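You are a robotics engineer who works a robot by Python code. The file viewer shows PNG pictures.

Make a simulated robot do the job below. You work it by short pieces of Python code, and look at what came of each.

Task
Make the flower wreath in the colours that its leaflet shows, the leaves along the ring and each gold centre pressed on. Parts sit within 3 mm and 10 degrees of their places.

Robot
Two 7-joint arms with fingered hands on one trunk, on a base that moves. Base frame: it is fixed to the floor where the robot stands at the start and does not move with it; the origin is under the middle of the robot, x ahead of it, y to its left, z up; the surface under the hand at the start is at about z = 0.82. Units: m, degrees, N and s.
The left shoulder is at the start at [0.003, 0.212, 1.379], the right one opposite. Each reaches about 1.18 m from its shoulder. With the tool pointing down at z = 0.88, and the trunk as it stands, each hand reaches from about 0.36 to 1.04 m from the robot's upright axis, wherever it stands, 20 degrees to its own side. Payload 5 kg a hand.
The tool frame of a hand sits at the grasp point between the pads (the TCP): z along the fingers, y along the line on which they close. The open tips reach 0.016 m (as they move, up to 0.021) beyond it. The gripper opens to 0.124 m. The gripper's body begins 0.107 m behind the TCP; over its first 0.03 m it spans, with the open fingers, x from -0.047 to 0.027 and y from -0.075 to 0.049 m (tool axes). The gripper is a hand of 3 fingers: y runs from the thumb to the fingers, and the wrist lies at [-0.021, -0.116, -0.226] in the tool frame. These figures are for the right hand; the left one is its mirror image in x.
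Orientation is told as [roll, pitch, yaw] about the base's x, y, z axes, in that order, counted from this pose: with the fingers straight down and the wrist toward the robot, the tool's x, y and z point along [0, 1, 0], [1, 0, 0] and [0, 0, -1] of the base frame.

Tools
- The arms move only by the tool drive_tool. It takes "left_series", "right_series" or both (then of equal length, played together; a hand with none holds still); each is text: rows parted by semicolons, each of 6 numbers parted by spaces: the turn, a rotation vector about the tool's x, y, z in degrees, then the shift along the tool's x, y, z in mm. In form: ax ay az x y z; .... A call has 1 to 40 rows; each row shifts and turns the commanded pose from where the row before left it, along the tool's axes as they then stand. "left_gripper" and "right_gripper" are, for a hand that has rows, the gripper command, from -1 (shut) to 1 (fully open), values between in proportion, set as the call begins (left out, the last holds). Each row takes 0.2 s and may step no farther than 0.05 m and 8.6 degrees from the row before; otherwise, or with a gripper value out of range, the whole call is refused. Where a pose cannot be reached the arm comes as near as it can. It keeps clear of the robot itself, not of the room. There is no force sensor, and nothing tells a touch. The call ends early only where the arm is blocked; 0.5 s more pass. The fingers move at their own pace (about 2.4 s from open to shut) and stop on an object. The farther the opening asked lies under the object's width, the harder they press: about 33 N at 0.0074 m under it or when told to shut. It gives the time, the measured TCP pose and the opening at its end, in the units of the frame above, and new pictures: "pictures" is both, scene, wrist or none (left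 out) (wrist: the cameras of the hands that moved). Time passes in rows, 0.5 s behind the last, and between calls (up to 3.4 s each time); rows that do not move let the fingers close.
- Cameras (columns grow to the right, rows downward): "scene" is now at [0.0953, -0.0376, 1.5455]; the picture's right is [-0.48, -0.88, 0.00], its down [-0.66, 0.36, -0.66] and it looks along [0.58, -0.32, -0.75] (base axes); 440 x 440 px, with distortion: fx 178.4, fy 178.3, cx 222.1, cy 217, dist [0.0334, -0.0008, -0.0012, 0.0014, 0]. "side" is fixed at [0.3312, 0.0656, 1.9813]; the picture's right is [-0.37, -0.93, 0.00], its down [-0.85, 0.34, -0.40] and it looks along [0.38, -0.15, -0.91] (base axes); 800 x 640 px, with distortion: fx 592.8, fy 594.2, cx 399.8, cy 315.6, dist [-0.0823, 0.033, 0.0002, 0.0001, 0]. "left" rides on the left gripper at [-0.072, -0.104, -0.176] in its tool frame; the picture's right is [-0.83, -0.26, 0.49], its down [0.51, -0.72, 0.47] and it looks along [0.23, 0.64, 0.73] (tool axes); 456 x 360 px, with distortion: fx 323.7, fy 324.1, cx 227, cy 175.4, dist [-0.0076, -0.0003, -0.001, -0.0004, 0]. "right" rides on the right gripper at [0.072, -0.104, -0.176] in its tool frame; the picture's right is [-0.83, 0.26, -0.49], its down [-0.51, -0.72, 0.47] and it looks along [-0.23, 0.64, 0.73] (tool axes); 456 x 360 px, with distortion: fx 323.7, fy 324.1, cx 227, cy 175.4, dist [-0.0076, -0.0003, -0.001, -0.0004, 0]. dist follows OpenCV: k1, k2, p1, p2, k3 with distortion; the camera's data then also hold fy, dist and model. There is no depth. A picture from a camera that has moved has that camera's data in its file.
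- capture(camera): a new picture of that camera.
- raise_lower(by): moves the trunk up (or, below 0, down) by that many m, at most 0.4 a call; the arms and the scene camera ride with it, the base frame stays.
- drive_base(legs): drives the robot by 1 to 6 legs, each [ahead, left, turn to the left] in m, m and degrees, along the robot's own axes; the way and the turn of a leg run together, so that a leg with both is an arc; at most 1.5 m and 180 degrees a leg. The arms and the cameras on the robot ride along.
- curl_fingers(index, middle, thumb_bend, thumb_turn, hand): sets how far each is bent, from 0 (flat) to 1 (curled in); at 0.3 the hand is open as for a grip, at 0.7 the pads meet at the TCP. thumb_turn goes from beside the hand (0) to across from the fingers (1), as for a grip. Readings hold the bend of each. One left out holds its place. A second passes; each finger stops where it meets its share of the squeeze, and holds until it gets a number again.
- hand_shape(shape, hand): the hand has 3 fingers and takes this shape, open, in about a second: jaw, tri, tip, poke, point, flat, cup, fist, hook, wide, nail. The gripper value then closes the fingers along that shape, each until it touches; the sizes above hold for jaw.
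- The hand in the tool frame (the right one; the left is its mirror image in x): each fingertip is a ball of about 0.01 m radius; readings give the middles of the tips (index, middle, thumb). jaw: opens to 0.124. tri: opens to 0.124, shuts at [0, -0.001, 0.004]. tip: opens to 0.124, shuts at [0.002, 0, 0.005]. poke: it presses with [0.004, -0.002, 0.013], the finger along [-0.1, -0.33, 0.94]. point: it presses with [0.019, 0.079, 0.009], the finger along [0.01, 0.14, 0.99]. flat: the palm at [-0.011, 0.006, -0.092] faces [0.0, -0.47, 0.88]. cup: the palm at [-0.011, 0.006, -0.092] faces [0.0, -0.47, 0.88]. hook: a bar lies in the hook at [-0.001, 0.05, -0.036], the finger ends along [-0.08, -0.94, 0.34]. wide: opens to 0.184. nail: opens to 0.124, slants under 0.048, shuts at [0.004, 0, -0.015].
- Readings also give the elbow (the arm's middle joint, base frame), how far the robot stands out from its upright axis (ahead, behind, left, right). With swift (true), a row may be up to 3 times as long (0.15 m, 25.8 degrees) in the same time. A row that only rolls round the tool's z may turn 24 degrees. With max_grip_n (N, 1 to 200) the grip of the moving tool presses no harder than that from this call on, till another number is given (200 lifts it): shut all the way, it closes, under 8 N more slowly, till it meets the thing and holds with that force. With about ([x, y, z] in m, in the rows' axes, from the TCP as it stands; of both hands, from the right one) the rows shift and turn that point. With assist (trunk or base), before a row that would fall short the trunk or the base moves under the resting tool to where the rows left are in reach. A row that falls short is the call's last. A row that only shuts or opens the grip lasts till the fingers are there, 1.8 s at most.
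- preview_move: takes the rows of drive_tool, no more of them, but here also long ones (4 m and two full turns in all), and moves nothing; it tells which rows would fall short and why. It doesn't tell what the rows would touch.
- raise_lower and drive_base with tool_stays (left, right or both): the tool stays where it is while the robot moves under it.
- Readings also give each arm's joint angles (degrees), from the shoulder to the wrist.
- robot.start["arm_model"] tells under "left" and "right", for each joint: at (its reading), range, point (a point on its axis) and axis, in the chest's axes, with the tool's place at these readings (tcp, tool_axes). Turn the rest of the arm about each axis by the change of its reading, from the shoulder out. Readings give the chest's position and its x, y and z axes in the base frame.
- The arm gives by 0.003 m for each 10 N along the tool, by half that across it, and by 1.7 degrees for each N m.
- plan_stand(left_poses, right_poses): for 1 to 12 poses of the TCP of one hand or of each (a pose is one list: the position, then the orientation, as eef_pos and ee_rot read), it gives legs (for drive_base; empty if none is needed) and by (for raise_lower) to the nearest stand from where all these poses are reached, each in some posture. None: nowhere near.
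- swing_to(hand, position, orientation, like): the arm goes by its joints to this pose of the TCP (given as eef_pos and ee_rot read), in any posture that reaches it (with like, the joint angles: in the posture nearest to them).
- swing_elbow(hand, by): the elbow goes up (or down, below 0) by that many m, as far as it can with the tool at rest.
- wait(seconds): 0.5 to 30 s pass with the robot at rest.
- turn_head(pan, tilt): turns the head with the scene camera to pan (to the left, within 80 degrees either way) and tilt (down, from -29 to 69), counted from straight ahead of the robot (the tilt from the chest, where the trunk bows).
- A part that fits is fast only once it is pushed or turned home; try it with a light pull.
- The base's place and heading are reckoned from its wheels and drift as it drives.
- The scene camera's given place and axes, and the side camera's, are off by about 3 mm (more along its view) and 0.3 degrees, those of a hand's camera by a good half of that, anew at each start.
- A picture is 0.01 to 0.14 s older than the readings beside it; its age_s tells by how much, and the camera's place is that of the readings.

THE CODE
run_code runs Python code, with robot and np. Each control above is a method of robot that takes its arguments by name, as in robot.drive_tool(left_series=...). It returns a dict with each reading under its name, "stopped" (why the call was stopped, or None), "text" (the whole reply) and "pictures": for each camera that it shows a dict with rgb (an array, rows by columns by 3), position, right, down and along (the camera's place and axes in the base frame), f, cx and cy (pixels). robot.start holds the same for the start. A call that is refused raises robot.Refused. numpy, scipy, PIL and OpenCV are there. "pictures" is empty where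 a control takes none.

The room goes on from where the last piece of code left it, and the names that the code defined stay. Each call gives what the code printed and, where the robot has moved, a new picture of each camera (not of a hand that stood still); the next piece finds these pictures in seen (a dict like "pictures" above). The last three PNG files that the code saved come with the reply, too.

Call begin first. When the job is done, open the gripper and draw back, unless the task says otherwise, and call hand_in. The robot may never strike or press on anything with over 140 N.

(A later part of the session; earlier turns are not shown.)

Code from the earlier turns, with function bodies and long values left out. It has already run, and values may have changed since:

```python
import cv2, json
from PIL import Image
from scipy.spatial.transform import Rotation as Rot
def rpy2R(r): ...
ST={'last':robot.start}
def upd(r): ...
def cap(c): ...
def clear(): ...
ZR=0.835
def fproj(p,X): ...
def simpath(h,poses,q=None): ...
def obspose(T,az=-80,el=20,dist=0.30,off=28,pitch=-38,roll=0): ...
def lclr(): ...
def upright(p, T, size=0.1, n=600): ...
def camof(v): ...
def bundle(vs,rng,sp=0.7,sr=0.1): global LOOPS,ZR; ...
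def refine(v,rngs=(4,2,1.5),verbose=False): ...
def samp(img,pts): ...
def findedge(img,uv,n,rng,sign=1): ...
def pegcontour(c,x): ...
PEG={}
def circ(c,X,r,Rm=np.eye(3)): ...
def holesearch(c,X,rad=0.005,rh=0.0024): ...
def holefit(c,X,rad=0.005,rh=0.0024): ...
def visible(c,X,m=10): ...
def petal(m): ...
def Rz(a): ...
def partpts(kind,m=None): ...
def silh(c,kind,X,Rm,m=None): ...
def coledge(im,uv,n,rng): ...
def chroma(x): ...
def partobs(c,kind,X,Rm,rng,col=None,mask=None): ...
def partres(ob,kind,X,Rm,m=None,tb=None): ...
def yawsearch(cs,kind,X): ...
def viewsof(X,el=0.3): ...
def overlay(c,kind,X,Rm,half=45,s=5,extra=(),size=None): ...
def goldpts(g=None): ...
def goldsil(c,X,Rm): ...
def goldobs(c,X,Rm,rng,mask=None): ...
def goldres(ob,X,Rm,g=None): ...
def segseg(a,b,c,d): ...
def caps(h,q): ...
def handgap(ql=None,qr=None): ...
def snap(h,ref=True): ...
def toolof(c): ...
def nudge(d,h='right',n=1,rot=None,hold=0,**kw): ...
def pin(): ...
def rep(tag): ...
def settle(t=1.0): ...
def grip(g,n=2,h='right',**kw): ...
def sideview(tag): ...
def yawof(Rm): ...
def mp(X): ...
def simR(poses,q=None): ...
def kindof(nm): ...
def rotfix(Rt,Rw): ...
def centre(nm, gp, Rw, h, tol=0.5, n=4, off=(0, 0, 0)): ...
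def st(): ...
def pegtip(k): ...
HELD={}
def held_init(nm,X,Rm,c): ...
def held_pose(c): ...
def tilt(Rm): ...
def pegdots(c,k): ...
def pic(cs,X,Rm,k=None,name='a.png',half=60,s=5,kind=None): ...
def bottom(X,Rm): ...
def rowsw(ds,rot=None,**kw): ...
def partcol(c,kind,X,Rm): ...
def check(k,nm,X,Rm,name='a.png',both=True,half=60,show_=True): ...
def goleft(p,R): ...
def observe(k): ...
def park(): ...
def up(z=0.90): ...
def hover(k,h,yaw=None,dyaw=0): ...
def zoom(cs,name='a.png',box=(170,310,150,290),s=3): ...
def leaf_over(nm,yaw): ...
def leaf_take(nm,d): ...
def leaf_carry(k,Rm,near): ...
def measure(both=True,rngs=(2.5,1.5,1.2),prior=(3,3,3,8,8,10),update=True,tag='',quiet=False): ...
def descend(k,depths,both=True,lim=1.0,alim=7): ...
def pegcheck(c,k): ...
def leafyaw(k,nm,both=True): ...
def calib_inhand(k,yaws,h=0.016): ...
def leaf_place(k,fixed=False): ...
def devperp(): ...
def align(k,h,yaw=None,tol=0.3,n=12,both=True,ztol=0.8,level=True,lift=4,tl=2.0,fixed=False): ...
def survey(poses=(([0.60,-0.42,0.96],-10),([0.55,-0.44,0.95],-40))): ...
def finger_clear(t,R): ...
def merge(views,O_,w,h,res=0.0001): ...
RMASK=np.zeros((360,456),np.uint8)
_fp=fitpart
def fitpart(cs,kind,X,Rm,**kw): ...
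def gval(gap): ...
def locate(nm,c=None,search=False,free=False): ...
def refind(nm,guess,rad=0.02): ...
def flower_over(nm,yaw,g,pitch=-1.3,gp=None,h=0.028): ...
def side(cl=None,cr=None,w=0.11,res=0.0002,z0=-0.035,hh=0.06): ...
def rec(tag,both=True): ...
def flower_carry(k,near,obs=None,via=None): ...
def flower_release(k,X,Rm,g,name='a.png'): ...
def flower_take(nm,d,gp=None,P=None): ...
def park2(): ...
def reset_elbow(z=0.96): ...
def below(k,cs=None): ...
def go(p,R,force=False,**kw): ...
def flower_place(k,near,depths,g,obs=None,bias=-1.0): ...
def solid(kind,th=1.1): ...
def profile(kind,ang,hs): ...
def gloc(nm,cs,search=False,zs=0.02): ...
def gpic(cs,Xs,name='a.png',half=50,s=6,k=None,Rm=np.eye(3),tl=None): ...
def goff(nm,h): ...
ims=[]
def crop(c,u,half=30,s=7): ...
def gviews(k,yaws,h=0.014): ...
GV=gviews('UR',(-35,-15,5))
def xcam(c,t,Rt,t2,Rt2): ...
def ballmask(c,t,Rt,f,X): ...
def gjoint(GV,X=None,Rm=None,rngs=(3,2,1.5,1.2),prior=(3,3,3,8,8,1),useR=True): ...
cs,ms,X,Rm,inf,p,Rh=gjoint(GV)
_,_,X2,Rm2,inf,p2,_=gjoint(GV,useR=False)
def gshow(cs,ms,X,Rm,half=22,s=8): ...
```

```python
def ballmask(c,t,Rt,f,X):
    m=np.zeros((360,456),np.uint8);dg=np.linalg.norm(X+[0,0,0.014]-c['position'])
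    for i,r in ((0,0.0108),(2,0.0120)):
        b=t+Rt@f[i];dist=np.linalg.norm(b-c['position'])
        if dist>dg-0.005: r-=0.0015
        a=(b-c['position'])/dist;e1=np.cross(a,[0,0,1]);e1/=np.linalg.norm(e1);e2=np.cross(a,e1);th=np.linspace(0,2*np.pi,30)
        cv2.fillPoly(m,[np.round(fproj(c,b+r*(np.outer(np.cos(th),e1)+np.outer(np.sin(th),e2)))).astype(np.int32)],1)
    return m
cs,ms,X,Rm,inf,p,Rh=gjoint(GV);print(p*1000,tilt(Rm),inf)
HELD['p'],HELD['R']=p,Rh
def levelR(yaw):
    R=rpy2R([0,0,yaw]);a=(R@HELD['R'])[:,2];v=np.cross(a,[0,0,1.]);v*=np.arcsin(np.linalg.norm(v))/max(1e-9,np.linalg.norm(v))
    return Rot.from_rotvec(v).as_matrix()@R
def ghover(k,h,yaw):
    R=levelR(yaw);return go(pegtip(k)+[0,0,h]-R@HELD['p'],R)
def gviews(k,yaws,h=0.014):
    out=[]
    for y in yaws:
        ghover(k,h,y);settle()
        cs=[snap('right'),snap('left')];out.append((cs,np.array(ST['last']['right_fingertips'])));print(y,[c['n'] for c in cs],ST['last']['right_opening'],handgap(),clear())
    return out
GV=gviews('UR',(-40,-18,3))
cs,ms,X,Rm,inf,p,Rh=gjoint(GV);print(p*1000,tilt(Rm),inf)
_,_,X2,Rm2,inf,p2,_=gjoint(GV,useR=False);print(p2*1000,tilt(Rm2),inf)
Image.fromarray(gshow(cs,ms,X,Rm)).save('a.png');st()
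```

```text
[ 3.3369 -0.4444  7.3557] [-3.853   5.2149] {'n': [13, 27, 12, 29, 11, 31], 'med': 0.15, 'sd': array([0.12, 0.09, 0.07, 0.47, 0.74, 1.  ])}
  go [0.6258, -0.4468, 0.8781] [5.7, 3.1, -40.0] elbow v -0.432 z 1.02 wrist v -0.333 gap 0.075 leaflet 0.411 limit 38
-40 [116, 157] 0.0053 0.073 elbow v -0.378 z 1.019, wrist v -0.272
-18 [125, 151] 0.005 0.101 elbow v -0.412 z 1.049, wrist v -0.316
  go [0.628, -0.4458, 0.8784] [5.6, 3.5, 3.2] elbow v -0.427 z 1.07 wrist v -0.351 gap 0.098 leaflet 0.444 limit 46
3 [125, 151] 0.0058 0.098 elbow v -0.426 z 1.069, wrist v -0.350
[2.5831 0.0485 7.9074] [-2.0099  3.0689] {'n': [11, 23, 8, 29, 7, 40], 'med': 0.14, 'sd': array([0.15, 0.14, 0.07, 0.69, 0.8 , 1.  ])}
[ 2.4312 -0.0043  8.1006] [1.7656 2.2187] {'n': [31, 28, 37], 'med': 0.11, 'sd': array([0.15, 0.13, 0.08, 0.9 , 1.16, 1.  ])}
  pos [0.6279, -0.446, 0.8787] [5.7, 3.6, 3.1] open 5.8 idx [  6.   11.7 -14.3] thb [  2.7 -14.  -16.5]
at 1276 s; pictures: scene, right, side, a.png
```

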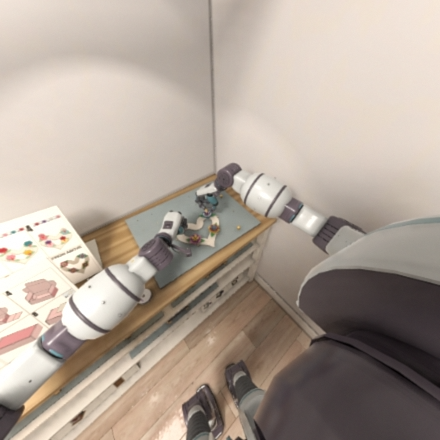

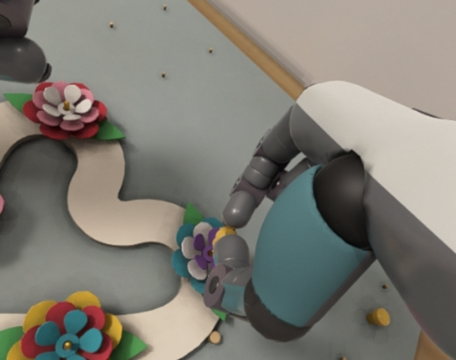

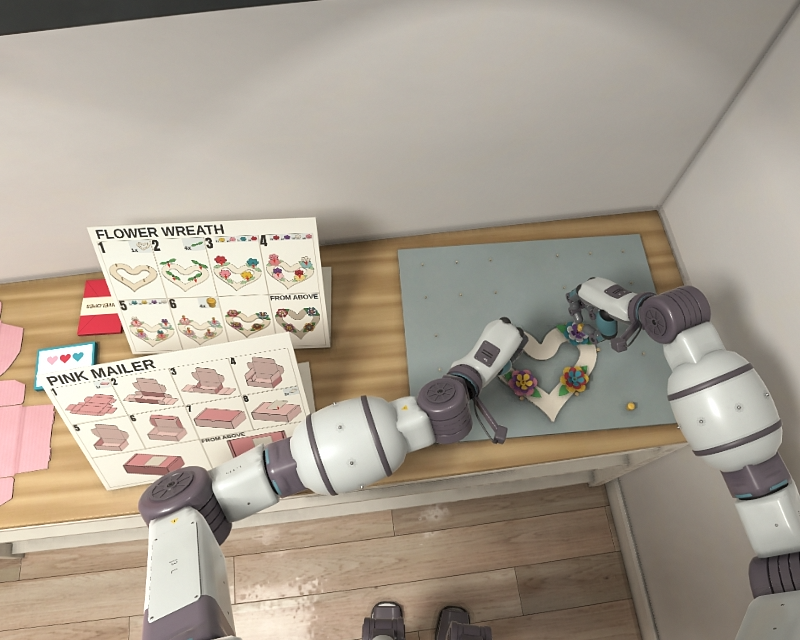

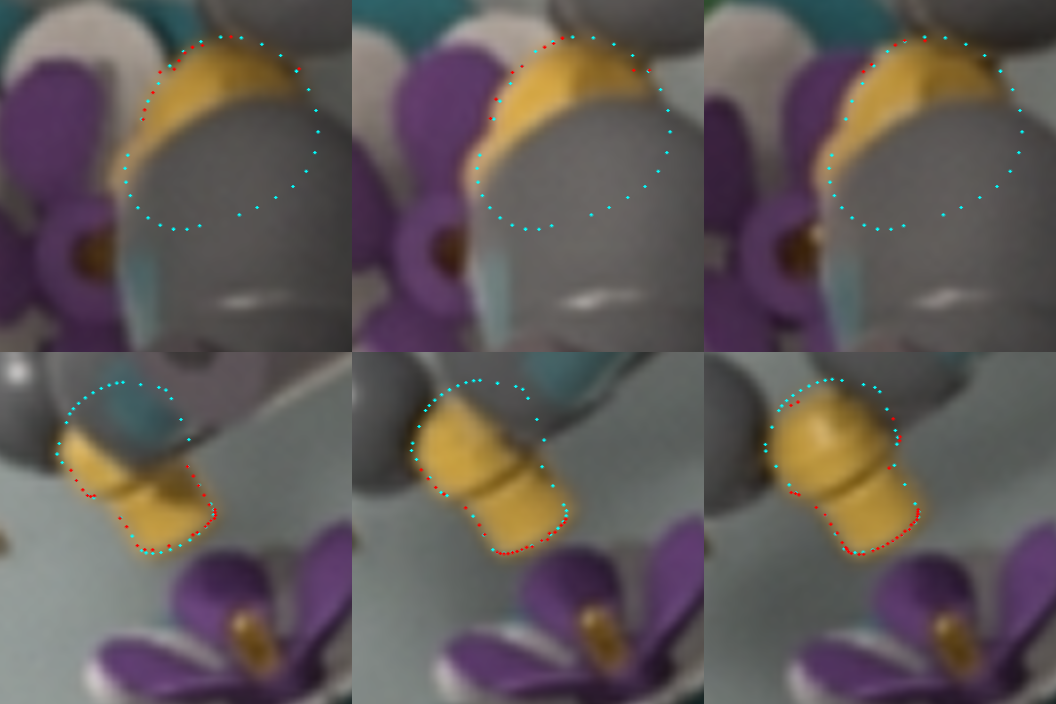

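```python
HELD['p']=np.array([2.8,0.0,8.0])/1000
t,Rt=toolof(GV[-1][0][0]);HELD['R']=Rt.T@Rot.from_matrix([Rm,Rm2]).mean().as_matrix();HELD['ref']=(HELD['p'].copy(),HELD['R'].copy())
def gmeasure(prior=(.6,.6,1.5,2.5,2.5,1),rngs=(2.5,1.5,1.2),useR=True):
    cr,cl=snap('right'),snap('left');t,Rt=toolof(cr);f=np.array(ST['last']['right_fingertips'])
    X0,R0_=held_pose(cr);cs=[cr,cl];ms=[ballmask(c,t,Rt,f,X0) for c in cs]
    X,Rm,inf=_fp(cs if useR else cs[1:],'g',X0,R0_,rngs=rngs,prior=prior,masks=ms if useR else ms[1:])
    HELD['inf']=inf;HELD['ms']=ms;HELD['dp']=((X-t)@Rt-HELD['p'])*1000
    HELD['txt']='tilt %s shift %s n %s med %s open %.1f'%(tilt(Rm).round(1),HELD['dp'].round(2),inf['n'],inf['med'],ST['last']['right_opening']*1000)
    return cs,X,Rm
def galign(k,h,tol=0.3,n=10,lift=4,ztol=0.8,tl=3.5,off=(0,0,0),**kw):
    for i in range(n):
        cs,X,Rm=gmeasure(**kw);d=(pegtip(k)+[0,0,h]-X)*1000+off;rv=np.degrees(np.cross(Rm[:,2],[0,0,1.]));big=np.linalg.norm(rv)>tl
        print('   err',d.round(2),HELD['txt'])
        if HELD['inf']['n'][-1]<12 or HELD['inf']['med']>0.35 or np.abs(HELD['dp']).max()>2.5: print('   weak fit or moved');return False,cs,X,Rm
        if not big and np.hypot(*d[:2])<tol+0.02*i and abs(d[2])<ztol: return True,cs,X,Rm
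        if i==n-1: break
        t,Rt=toolof(cs[0]);d=d*np.where(np.abs(d)>1.0,1.0,0.7);dn=-lift+min(d[2],0)
        rowsw([[d[0],d[1],lift+max(d[2],0)],[0,0,0],[0,0,0]]+[[0,0,dn/3]]*3,rot=rv*min(1,6/np.linalg.norm(rv)) if big else None,about=list((X-t)@Rt));settle(1.0)
    return False,cs,X,Rm
def gview(cs,X,Rm,k,name='a.png',half=24,s=13):
    ims=[overlay(c,'g',X,Rm,half,s,extra=[(goldsil(c,X,Rm)[::2,3:5],(0,255,255)),pegdots(c,k)]) for c in cs]
    Image.fromarray(np.hstack(ims)).save(name)
ghover('UR',0.006,0);settle()
ok,cs,X,Rm=galign('UR',0.0018);print(ok);gview(cs,X,Rm,'UR')
```

```text
go [0.6275, -0.4476, 0.8722] [8.3, 3.4, 0.4] elbow v -0.427 z 1.06 wrist v -0.356 gap 0.098 leaflet 0.444 limit 50
   err [ 0.8  -1.24 -3.87] tilt [-0.7 -1. ] shift [ 0.74 -0.82  0.15] n [15, 41] med 0.14 open 5.8
   err [-0.85  1.17 -0.02] tilt [-0.1  1. ] shift [ 0.07 -0.32  0.29] n [13, 31] med 0.17 open 5.9
   err [-0.55 -0.68 -0.22] tilt [1.5 0.3] shift [ 0.07 -0.45  0.39] n [10, 34] med 0.22 open 5.9
   err [-0.75 -0.38 -0.07] tilt [1.8 0.2] shift [ 0.12 -0.49  0.4 ] n [13, 35] med 0.22 open 5.9
   err [-0.1   0.19 -0.28] tilt [0.6 0.4] shift [ 0.11 -0.32  0.35] n [13, 34] med 0.21 open 5.9
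True
at 1288 s; pictures: scene, right, side, a.png
```

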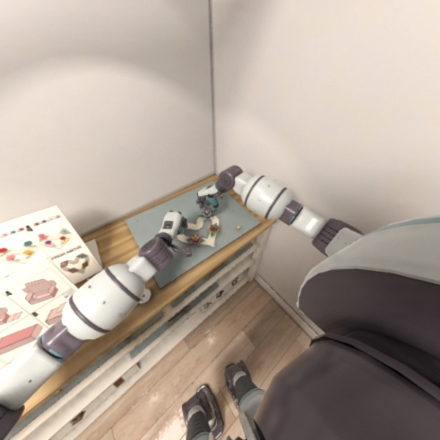

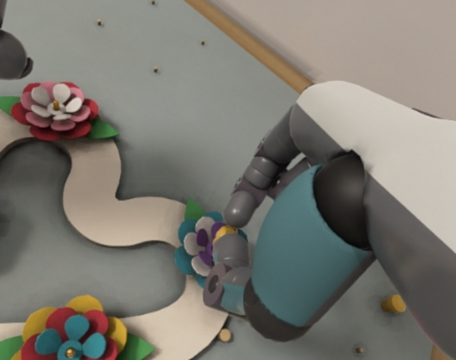

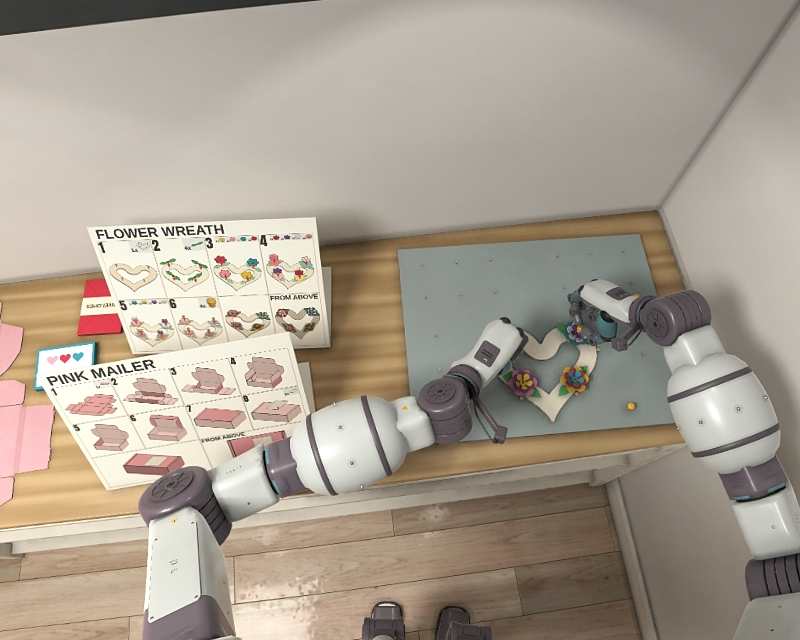

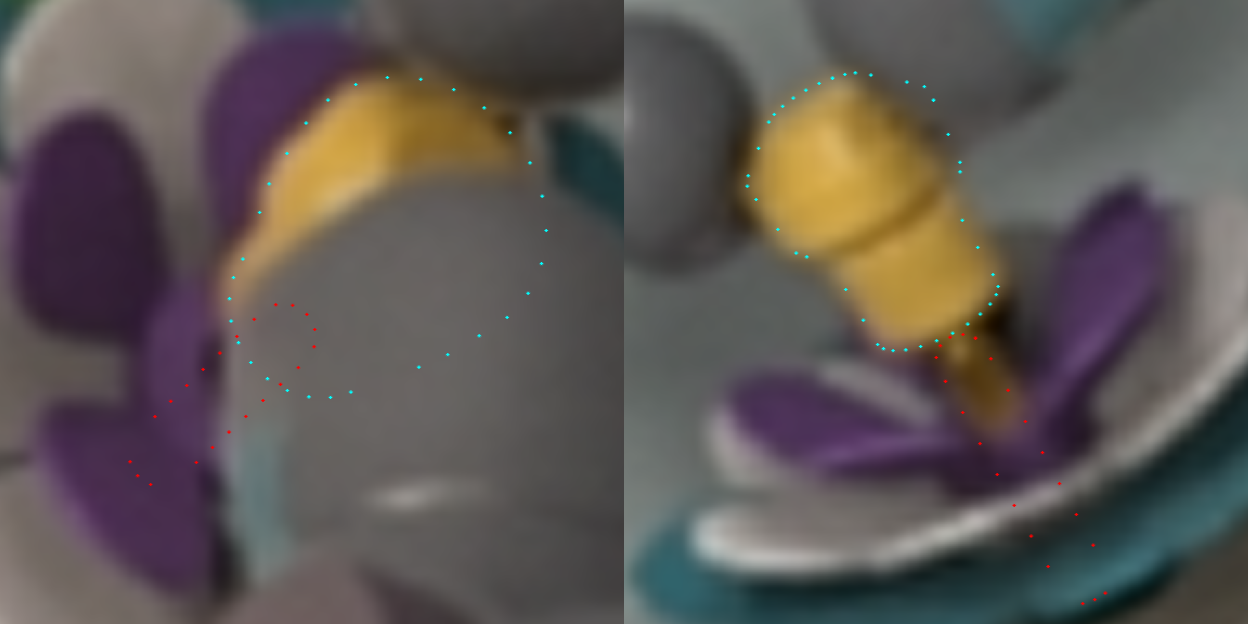

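```python
def gdescend(k,depths,lim=1.2,alim=6,**kw):
    cs,X,Rm=gmeasure(**kw);off=(X-pegtip(k))*1000;dp0=HELD['dp'].copy();ims=[]
    for dep in depths:
        s=max(0.5,off[2]+dep)
        nudge([0,0,-s],n=max(1,int(s/1.0)));settle(0.8)
        cs,X,Rm=gmeasure(prior=(1,1,2,5,5,1),**kw);off=(X-pegtip(k))*1000
        print('   off',off.round(2),HELD['txt'],'tcp z',ST['last']['right_eef_pos'][2])
        ims.append(np.vstack([crop(c,fproj(c,pegtip(k)+[0,0,0.004]),half=22,s=7) for c in cs]))
        if dp0[2]-HELD['dp'][2]>lim or np.linalg.norm(tilt(Rm))>alim: print('     contact?');Image.fromarray(np.hstack(ims)).save('b.png');return False,cs,X,Rm
    Image.fromarray(np.hstack(ims)).save('b.png')
    return True,cs,X,Rm
ok,cs,X,Rm=gdescend('UR',[0.5,2,3.5]);gview(cs,X,Rm,'UR')
```

```text
off [-0.34  0.46 -1.13] tilt [ 0.2 -0.4] shift [ 0.49 -0.54 -0.02] n [15, 36] med 0.2 open 5.9 tcp z 0.8651
   off [-0.47  0.61 -1.63] tilt [ 1.8 -1.6] shift [ 0.62 -0.69  0.56] n [13, 38] med 0.19 open 5.9 tcp z 0.8651
   off [-0.73  1.37 -3.4 ] tilt [ 4.4 -5.1] shift [ 1.29 -0.93  0.5 ] n [14, 38] med 0.15 open 5.9 tcp z 0.862
     contact?
at 1292 s; pictures: scene, right, side, b.png, a.png
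```

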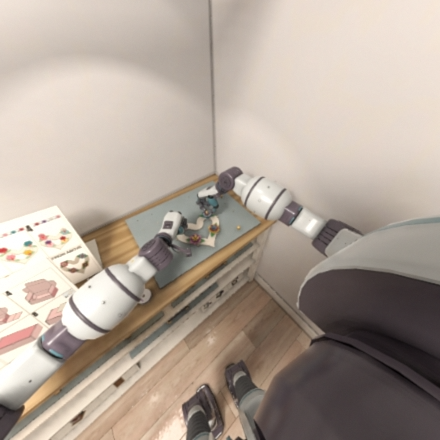

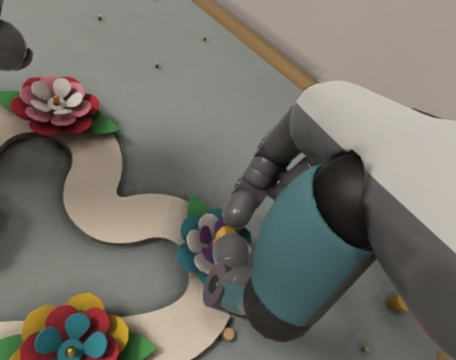

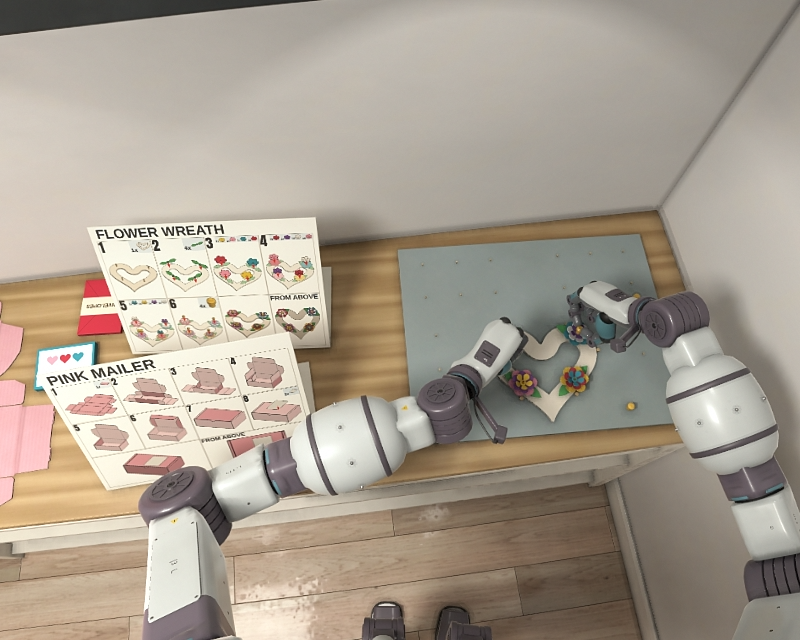

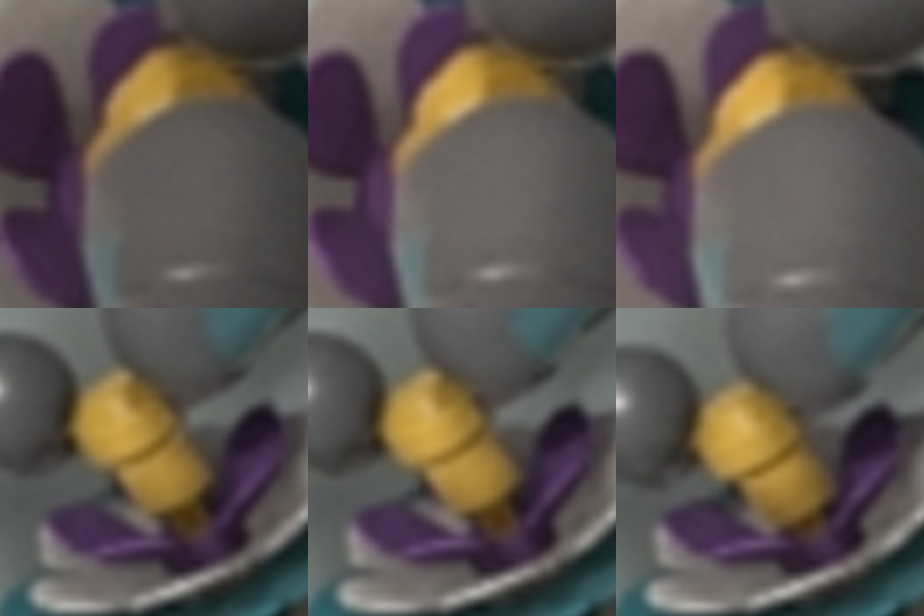

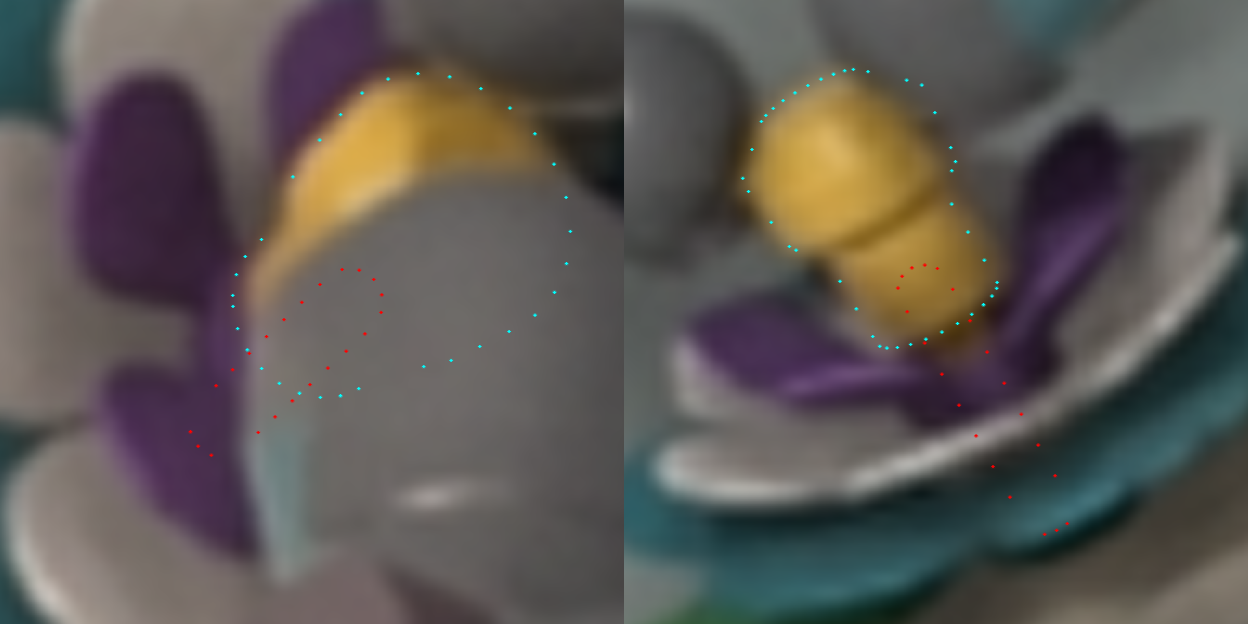

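```python
def gstep(k,steps,name='b.png'):
    ims=[]
    for s in steps:
        if np.ndim(s)==0: s=[0,0,-s]
        if np.abs(s).max()>0: nudge(s,n=max(1,int(abs(s[2])/1.0)));settle(0.8)
        cs=[snap('right'),snap('left')];X,Rm=held_pose(cs[0]);r=ST['last']
        print('  step',s,'by tool',((X-pegtip(k))*1000).round(2),'tcp z',r['right_eef_pos'][2],'open',r['right_opening'],(np.array(r['right_fingertips'])[[0,2]]*1000).round(1).tolist())
        ims.append(np.vstack([crop(cs[0],(231,236),half=22,s=7),crop(cs[1],fproj(cs[1],pegtip(k)+[0,0,0.002]),half=22,s=7)]))
    Image.fromarray(np.hstack(ims)).save(name);return cs
cs=gstep('UR',[0,1.5,1.5,1.5])
```

```text
step [0, 0, 0] by tool [ 0.23  0.03 -3.15] tcp z 0.862 open 0.0059 [[6.0, 12.8, -13.5], [2.7, -14.0, -16.5]]
Traceback (most recent call last):
  File "code109", line 10, in <module>
    cs=gstep('UR',[0,1.5,1.5,1.5])
  File "code109", line 8, in gstep
    ims.append(np.vstack([crop(cs[0],(231,236),half=22,s=7),crop(cs[1],fproj(cs[1],pegtip(k)+[0,0,0.002]),half=22,s=7)]))
                          ~~~~^^^^^^^^^^^^^^^^^^^^^^^^^^^^^
  File "code103", line 3, in crop
    M=np.array([[s,0,-(u[0]-half)*s],[0,s,-(u[1]-half)*s]]);return cv2.warpAffine(c['rgb'],M,(2*half*s,2*half*s),flags=cv2.INTER_CUBIC)
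                                                                   ~~~~~~~~~~~~~~^^^^^^^^^^^^^^^^^^^^^^^^^^^^^^^^^^^^^^^^^^^^^^^^^^^^^^
cv2.error: OpenCV(4.12.0) /io/opencv/modules/imgproc/src/imgwarp.cpp:2729: error: (-215:Assertion failed) (M0.type() == CV_32F || M0.type() == CV_64F) && M0.rows == 2 && M0.cols == 3 in function 'warpAffine'
at 1292 s; pictures: none, as the robot has not moved
```

```python
def crop(c,u,half=30,s=7):
    M=np.array([[s,0,-(u[0]-half)*s],[0,s,-(u[1]-half)*s]],float);return cv2.warpAffine(c['rgb'],M,(2*half*s,2*half*s),flags=cv2.INTER_CUBIC)
cs=gstep('UR',[0,1.5,1.5,1.5])
```

```text
step [0, 0, 0] by tool [ 0.24  0.03 -3.18] tcp z 0.862 open 0.0059 [[6.0, 12.8, -13.5], [2.7, -14.0, -16.5]]
  step [0, 0, -1.5] by tool [ 0.25 -0.15 -4.54] tcp z 0.8606 open 0.0059 [[6.0, 12.8, -13.5], [2.7, -14.0, -16.5]]
  step [0, 0, -1.5] by tool [ 0.23 -0.17 -5.75] tcp z 0.8582 open 0.0059 [[6.0, 12.8, -13.5], [2.7, -14.0, -16.5]]
  step [0, 0, -1.5] by tool [ 0.06  0.23 -6.78] tcp z 0.8585 open 0.006 [[6.1, 11.9, -14.3], [2.7, -14.0, -16.5]]
at 1296 s; pictures: scene, right, side, b.png
```

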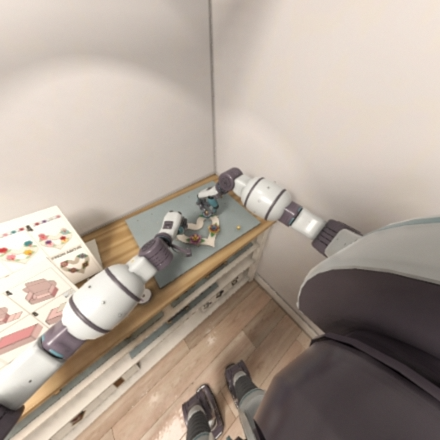

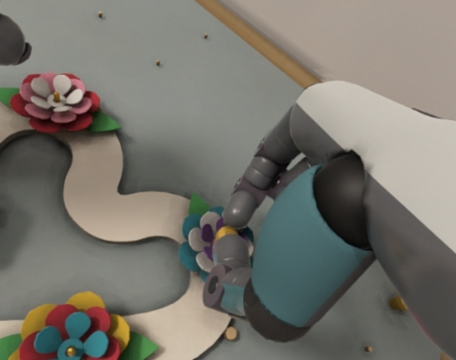

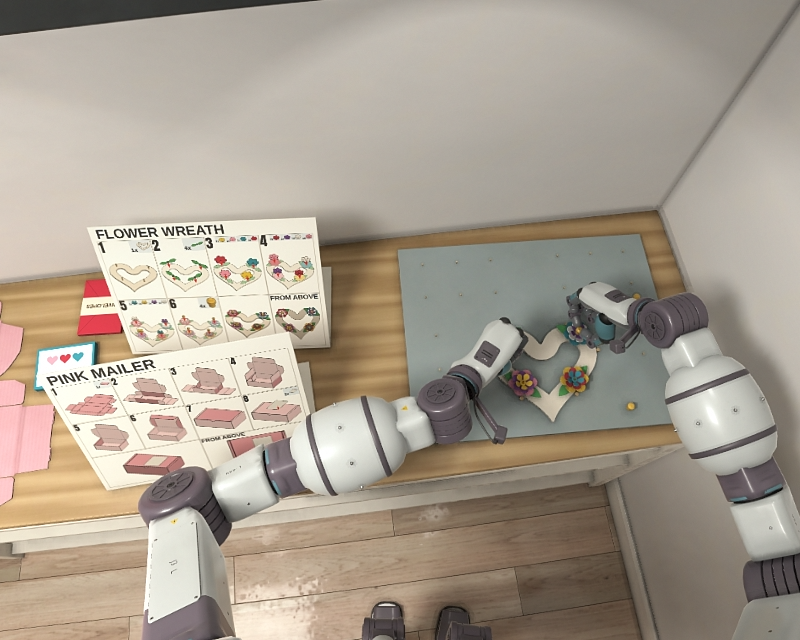

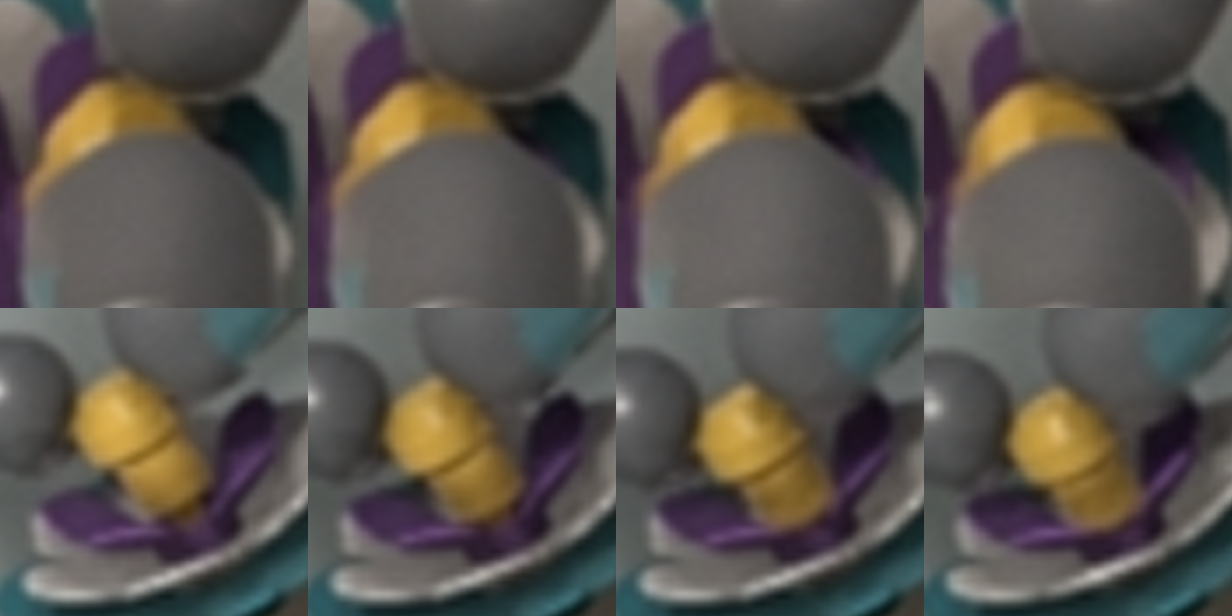

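```python
grip(-0.68,2);settle(0.6);nudge([0,0,35],n=6);settle(0.8)
def gcheck(k,z0=17,name='a.png',cs=None,show=True):
    cs=cs or [snap('right'),snap('left')];t,Rt=toolof(cs[0]);X=np.r_[PEG[k][:2],ZR+z0/1000]
    X,Rm,inf=_fp(cs,'g',X,np.eye(3),rngs=(3,2,1.5,1.2),prior=(.3,.3,3,2,2,1),masks=[RMASK if c['hand']=='right' else None for c in cs])
    print('  gold on',k,'xy',((X[:2]-PEG[k][:2])*1000).round(2),'bottom over ring %.2f'%((X[2]-ZR)*1000),'tilt',tilt(Rm).round(1),inf['n'],inf['med'],inf['sd'][2])
    if show: gview(cs,X+0,Rm,k,name=name,half=26,s=12)
    return cs,X,Rm
cs0,X,Rm=gcheck('UR');st()
```

```text
gold on UR xy [-0.84  0.18] bottom over ring 16.71 tilt [2. 1.] [29, 57] 0.17 0.08
  pos [0.6279, -0.4487, 0.891] [8.3, 3.4, 0.4] open 20.0 idx [  5.1  20.  -13.6] thb [  2.9 -21.1 -16.5]
at 1301 s; pictures: scene, right, side, a.png
```

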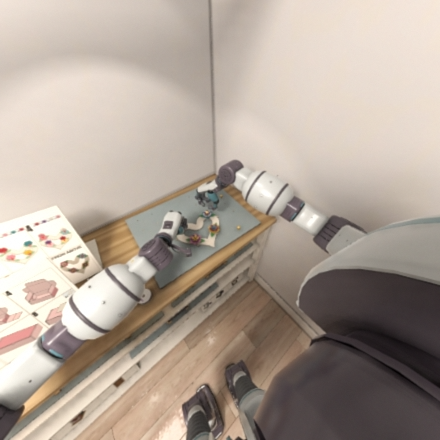

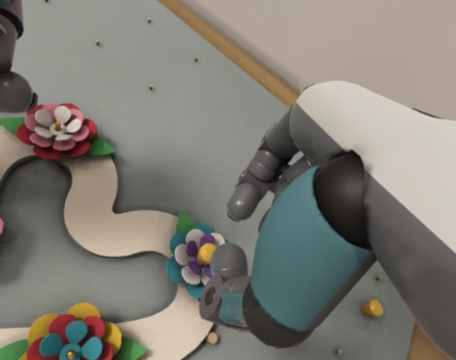

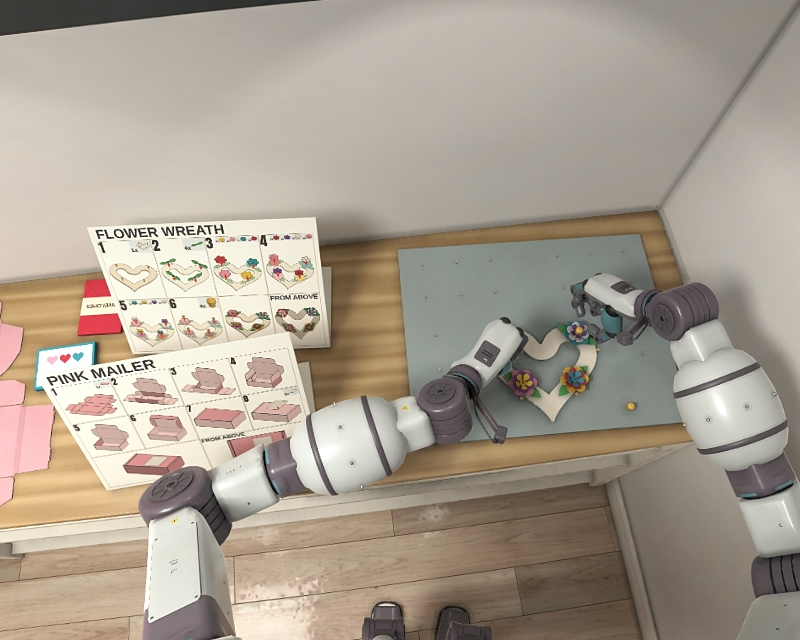

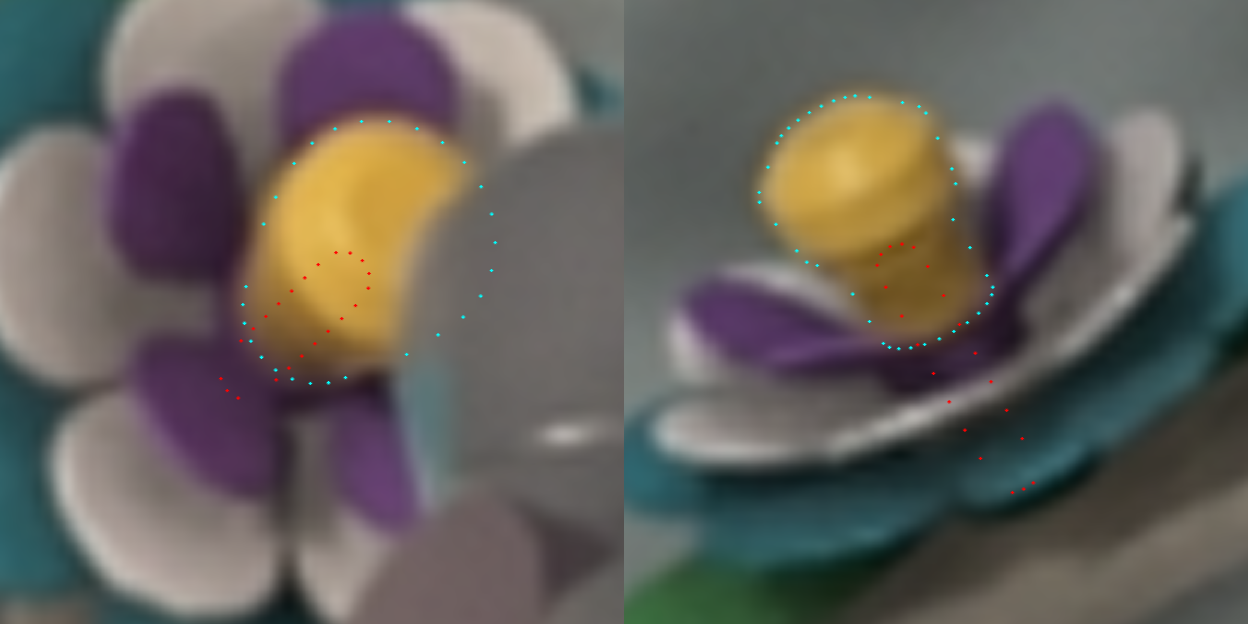

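```python
up(0.92);go([0.625,-0.445,0.925],-15)
upd(robot.hand_shape(shape='poke',hand='right'));settle(0.8)
print(np.array(ST['last']['right_fingertips'])*1000,{k:v for k,v in ST['last'].items() if 'bend' in k or 'finger' in k})
f=np.array(ST['last']['right_fingertips']);R=rpy2R([0,0,-15])
TOPZ=ZR+0.0165+0.0185
go(np.r_[PEG['UR'][:2],TOPZ+0.010+0.012]-R@f[0],R);settle()
cs=[snap('right'),snap('left')];t,Rt=toolof(cs[0]);print((t+Rt@f[0]-np.r_[PEG['UR'][:2],TOPZ+0.01])*1000)
gpic(cs,[X,X],half=60,s=5)
```

```text
go [0.6241, -0.4451, 0.925] [0.1, 0.1, -15.2] elbow v -0.435 z 1.06 wrist v -0.352 gap 0.098 leaflet 0.431 limit 40
[[  4.4   2.2   4.3]
 [-12.8  -4.7 -57.1]
 [  8.9  -4.7 -49. ]] {'left_bend': [1.0, 1.0, 0.85, 0.83], 'left_fingertips': [[-0.008, -0.0074, -0.0702], [0.0144, -0.0076, -0.0701], [-0.0272, 0.0196, -0.0222]], 'right_bend': [0.7, 0.93, 1.0, 0.99], 'right_fingertips': [[0.0044, 0.0022, 0.0043], [-0.0128, -0.0047, -0.0571], [0.0089, -0.0047, -0.049]]}
  go [0.6256, -0.4468, 0.8971] [-0.1, 0.1, -15.1] elbow v -0.428 z 1.06 wrist v -0.299 gap 0.098 leaflet 0.431 limit 40
[ 1.7768  1.1598 13.0494]
at 1307 s; pictures: scene, right, side, a.png
```

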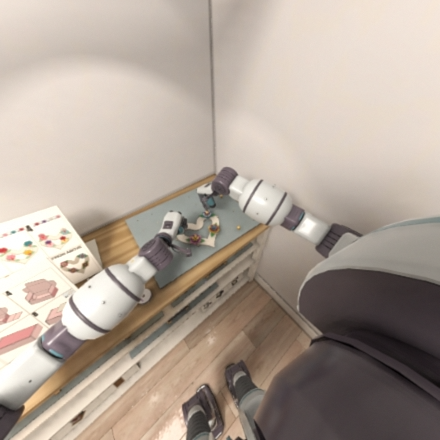

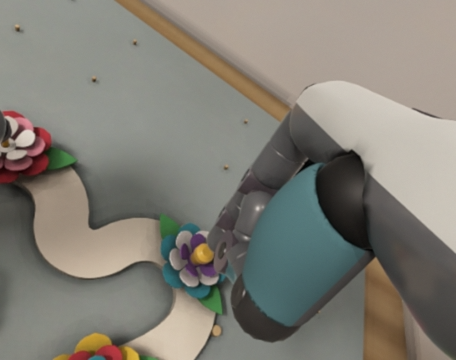

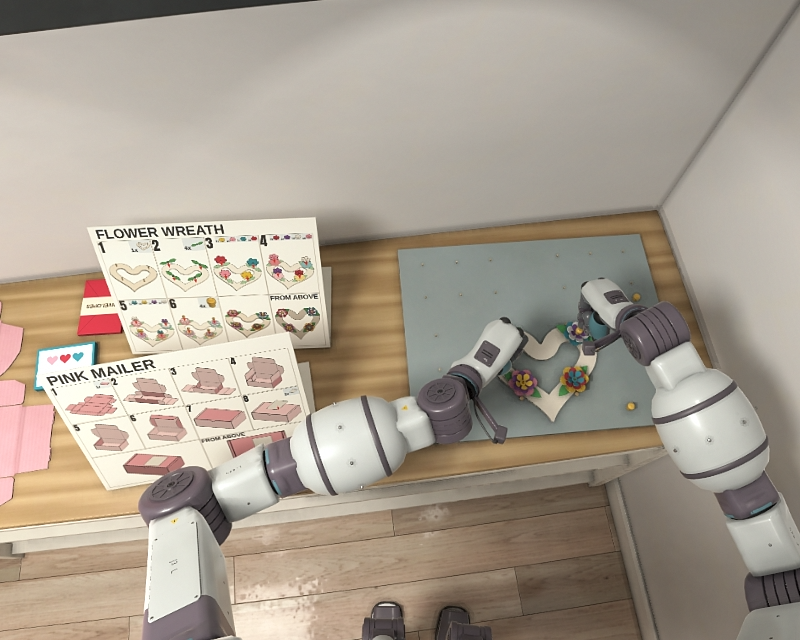

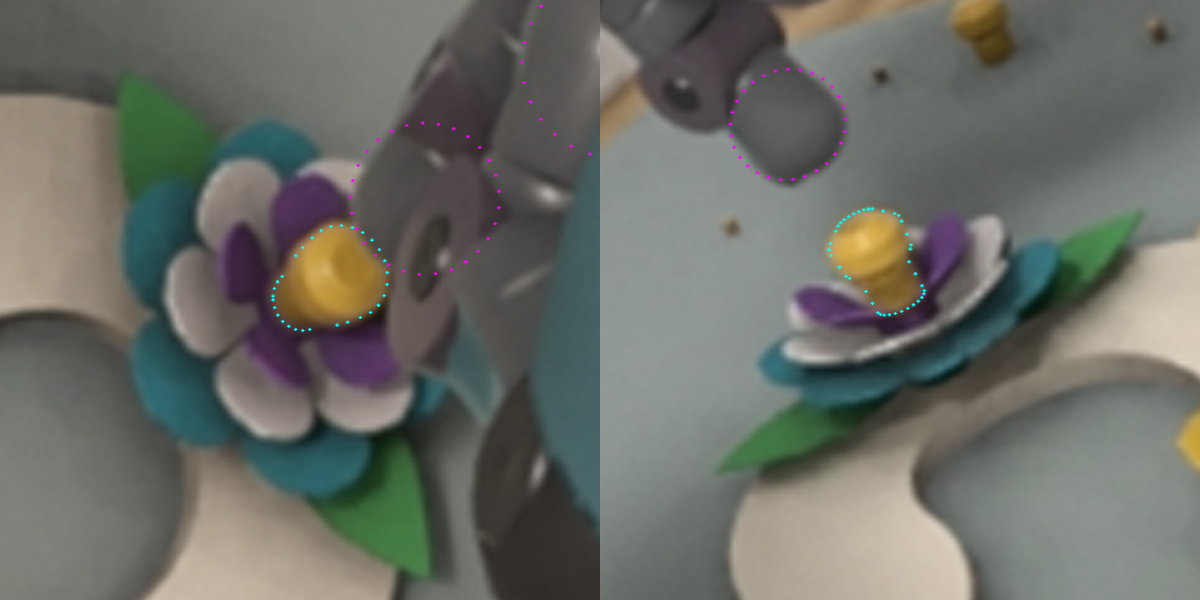

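```python
def tipoff(k,c):
    t,Rt=toolof(c);f=np.array(ST['last']['right_fingertips'])[0]
    return (t+Rt@f-np.r_[PEG[k][:2],TOPZ+0.01])*1000,t,f
def press(k,steps,name='b.png'):
    ims=[];c=snap('right');o,t0,f0=tipoff(k,c);cum=0
    for s in steps:
        nudge([0,0,-s],n=max(1,int(abs(s)/1.0)));settle(0.7);cum+=s
        cs=[snap('right'),snap('left')];o,t,f=tipoff(k,cs[0]);give=cum-(t0[2]-t[2])*1000
        print('  cmd %.1f give %.1f (~%.0f N) tip'%(cum,give,give/0.3),o.round(1),'finger',((f-f0)*1000).round(1),'rot',ST['last']['right_ee_rot'],'ring',[c['n'] for c in cs],cs[1]['d'].round(2)[:3])
        ims.append(crop(cs[1],fproj(cs[1],pegtip(k)+[0,0,0.008]),half=30,s=4))
        if np.hypot(*o[:2])>3.2 or give>9: print('  stop');break
    Image.fromarray(np.hstack(ims)).save(name);return cum
nudge([-1.8,-1.2,-9],n=3);settle(0.8)
o,t,f=tipoff('UR',snap('right'));print(o)
if np.hypot(*o[:2])>0.8: nudge([-o[0]*.8,-o[1]*.8,0]);settle(0.8);o,t,f=tipoff('UR',snap('right'));print(o)
cum=press('UR',[o[2]-1.5,2,2,2])
```

```text
[-1.3186  1.1034  4.1909]
[-0.6526  0.3799  4.1756]
  cmd 2.7 give 0.5 (~2 N) tip [-0.  -0.6  2.1] finger [0. 0. 0.] rot [-0.2, 0.0, -15.1] ring [116, 153] [-0.66 -0.34  0.22]
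  cmd 4.7 give 1.3 (~4 N) tip [-0.5 -1.   0.2] finger [-1.  -0.1  0.6] rot [-0.1, 0.0, -15.1] ring [122, 152] [-0.76 -0.27  0.1 ]
  cmd 6.7 give 2.6 (~9 N) tip [ 1.7 -0.8  0.7] finger [-0.6  1.2 -0.6] rot [-0.2, -0.2, -15.1] ring [90, 131] [ 0.12 -0.8  -0.09]
  cmd 8.7 give 0.8 (~3 N) tip [-3.9  1.5 -1.5] finger [-0.4 -5.7 -2.2] rot [-0.2, -0.2, -15.1] ring [27, 73] [ 2.82  0.49 -1.05]
  stop
at 1315 s; pictures: scene, right, side, b.png
```

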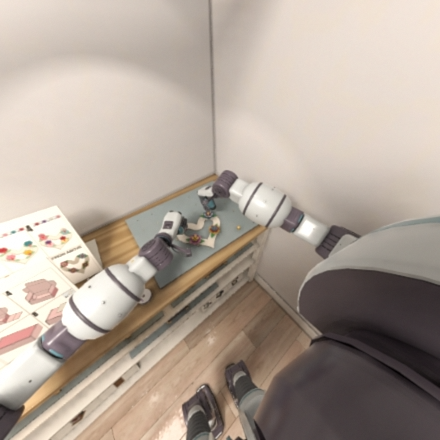

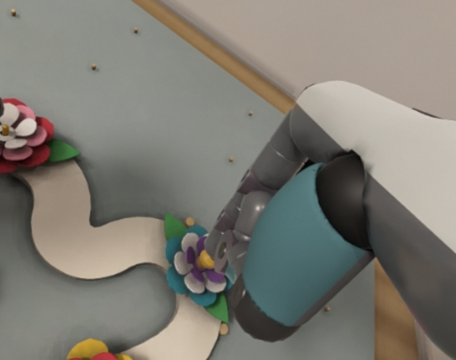

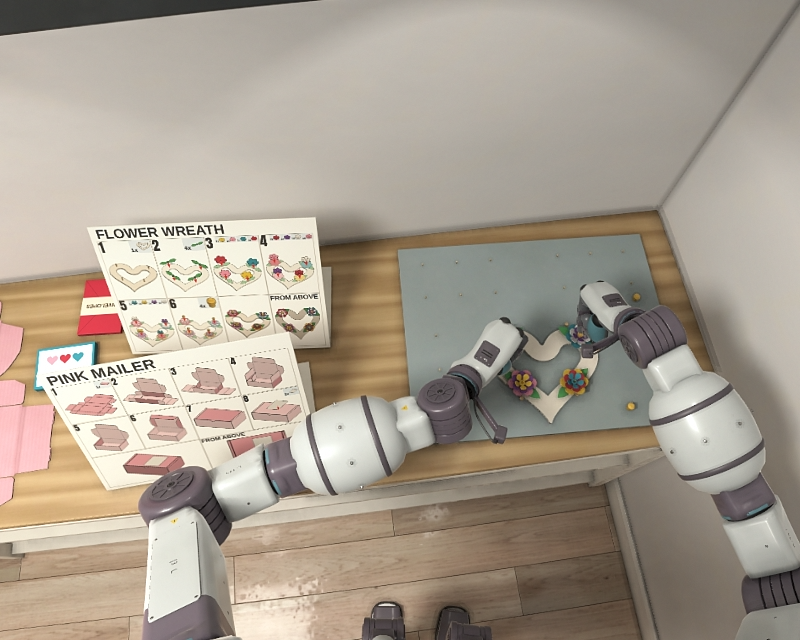

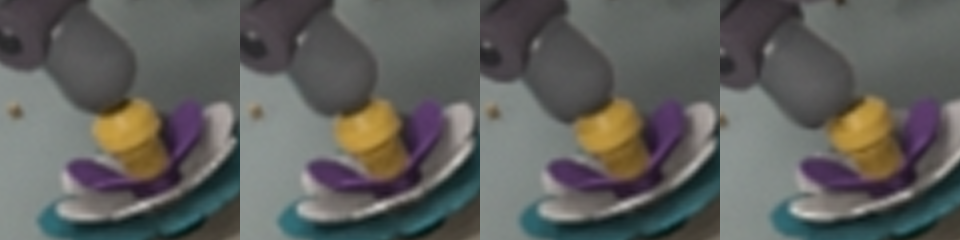

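```python
nudge([0,0,8],n=8);settle(0.6);nudge([0,0,30],n=4);settle(0.8)
cs=[snap('right'),snap('left')];print([(c['n'],c['d'].round(2)) for c in cs],[c['d'].round(2) for c in cs0])
print(np.array(ST['last']['right_fingertips'])*1000)
a=cs0[1]['rgb'];b=cs[1]['rgb']
Image.fromarray(cv2.resize(np.hstack([a[90:360,200:456],b[90:360,200:456],np.clip(128+2*(b.astype(int)-a),0,255).astype(np.uint8)[90:360,200:456]]),None,fx=2,fy=2,interpolation=cv2.INTER_CUBIC)).save('a.png')
```

```text
[(35, array([ 1.85,  2.33,  0.3 ,  0.14, -0.16,  0.17])), (36, array([ 1.1 ,  1.27, -0.77, -0.05,  0.09,  0.22]))] [array([ 0.89, -0.34, -0.31, -0.19, -0.06,  0.56]), array([-0.62, -0.36,  0.24, -0.22,  0.17,  0.35])]
[[  4.6   2.1   4.7]
 [-12.8  -4.7 -57.1]
 [  9.3  -4.6 -49.7]]
at 1319 s; pictures: scene, right, side, a.png
```

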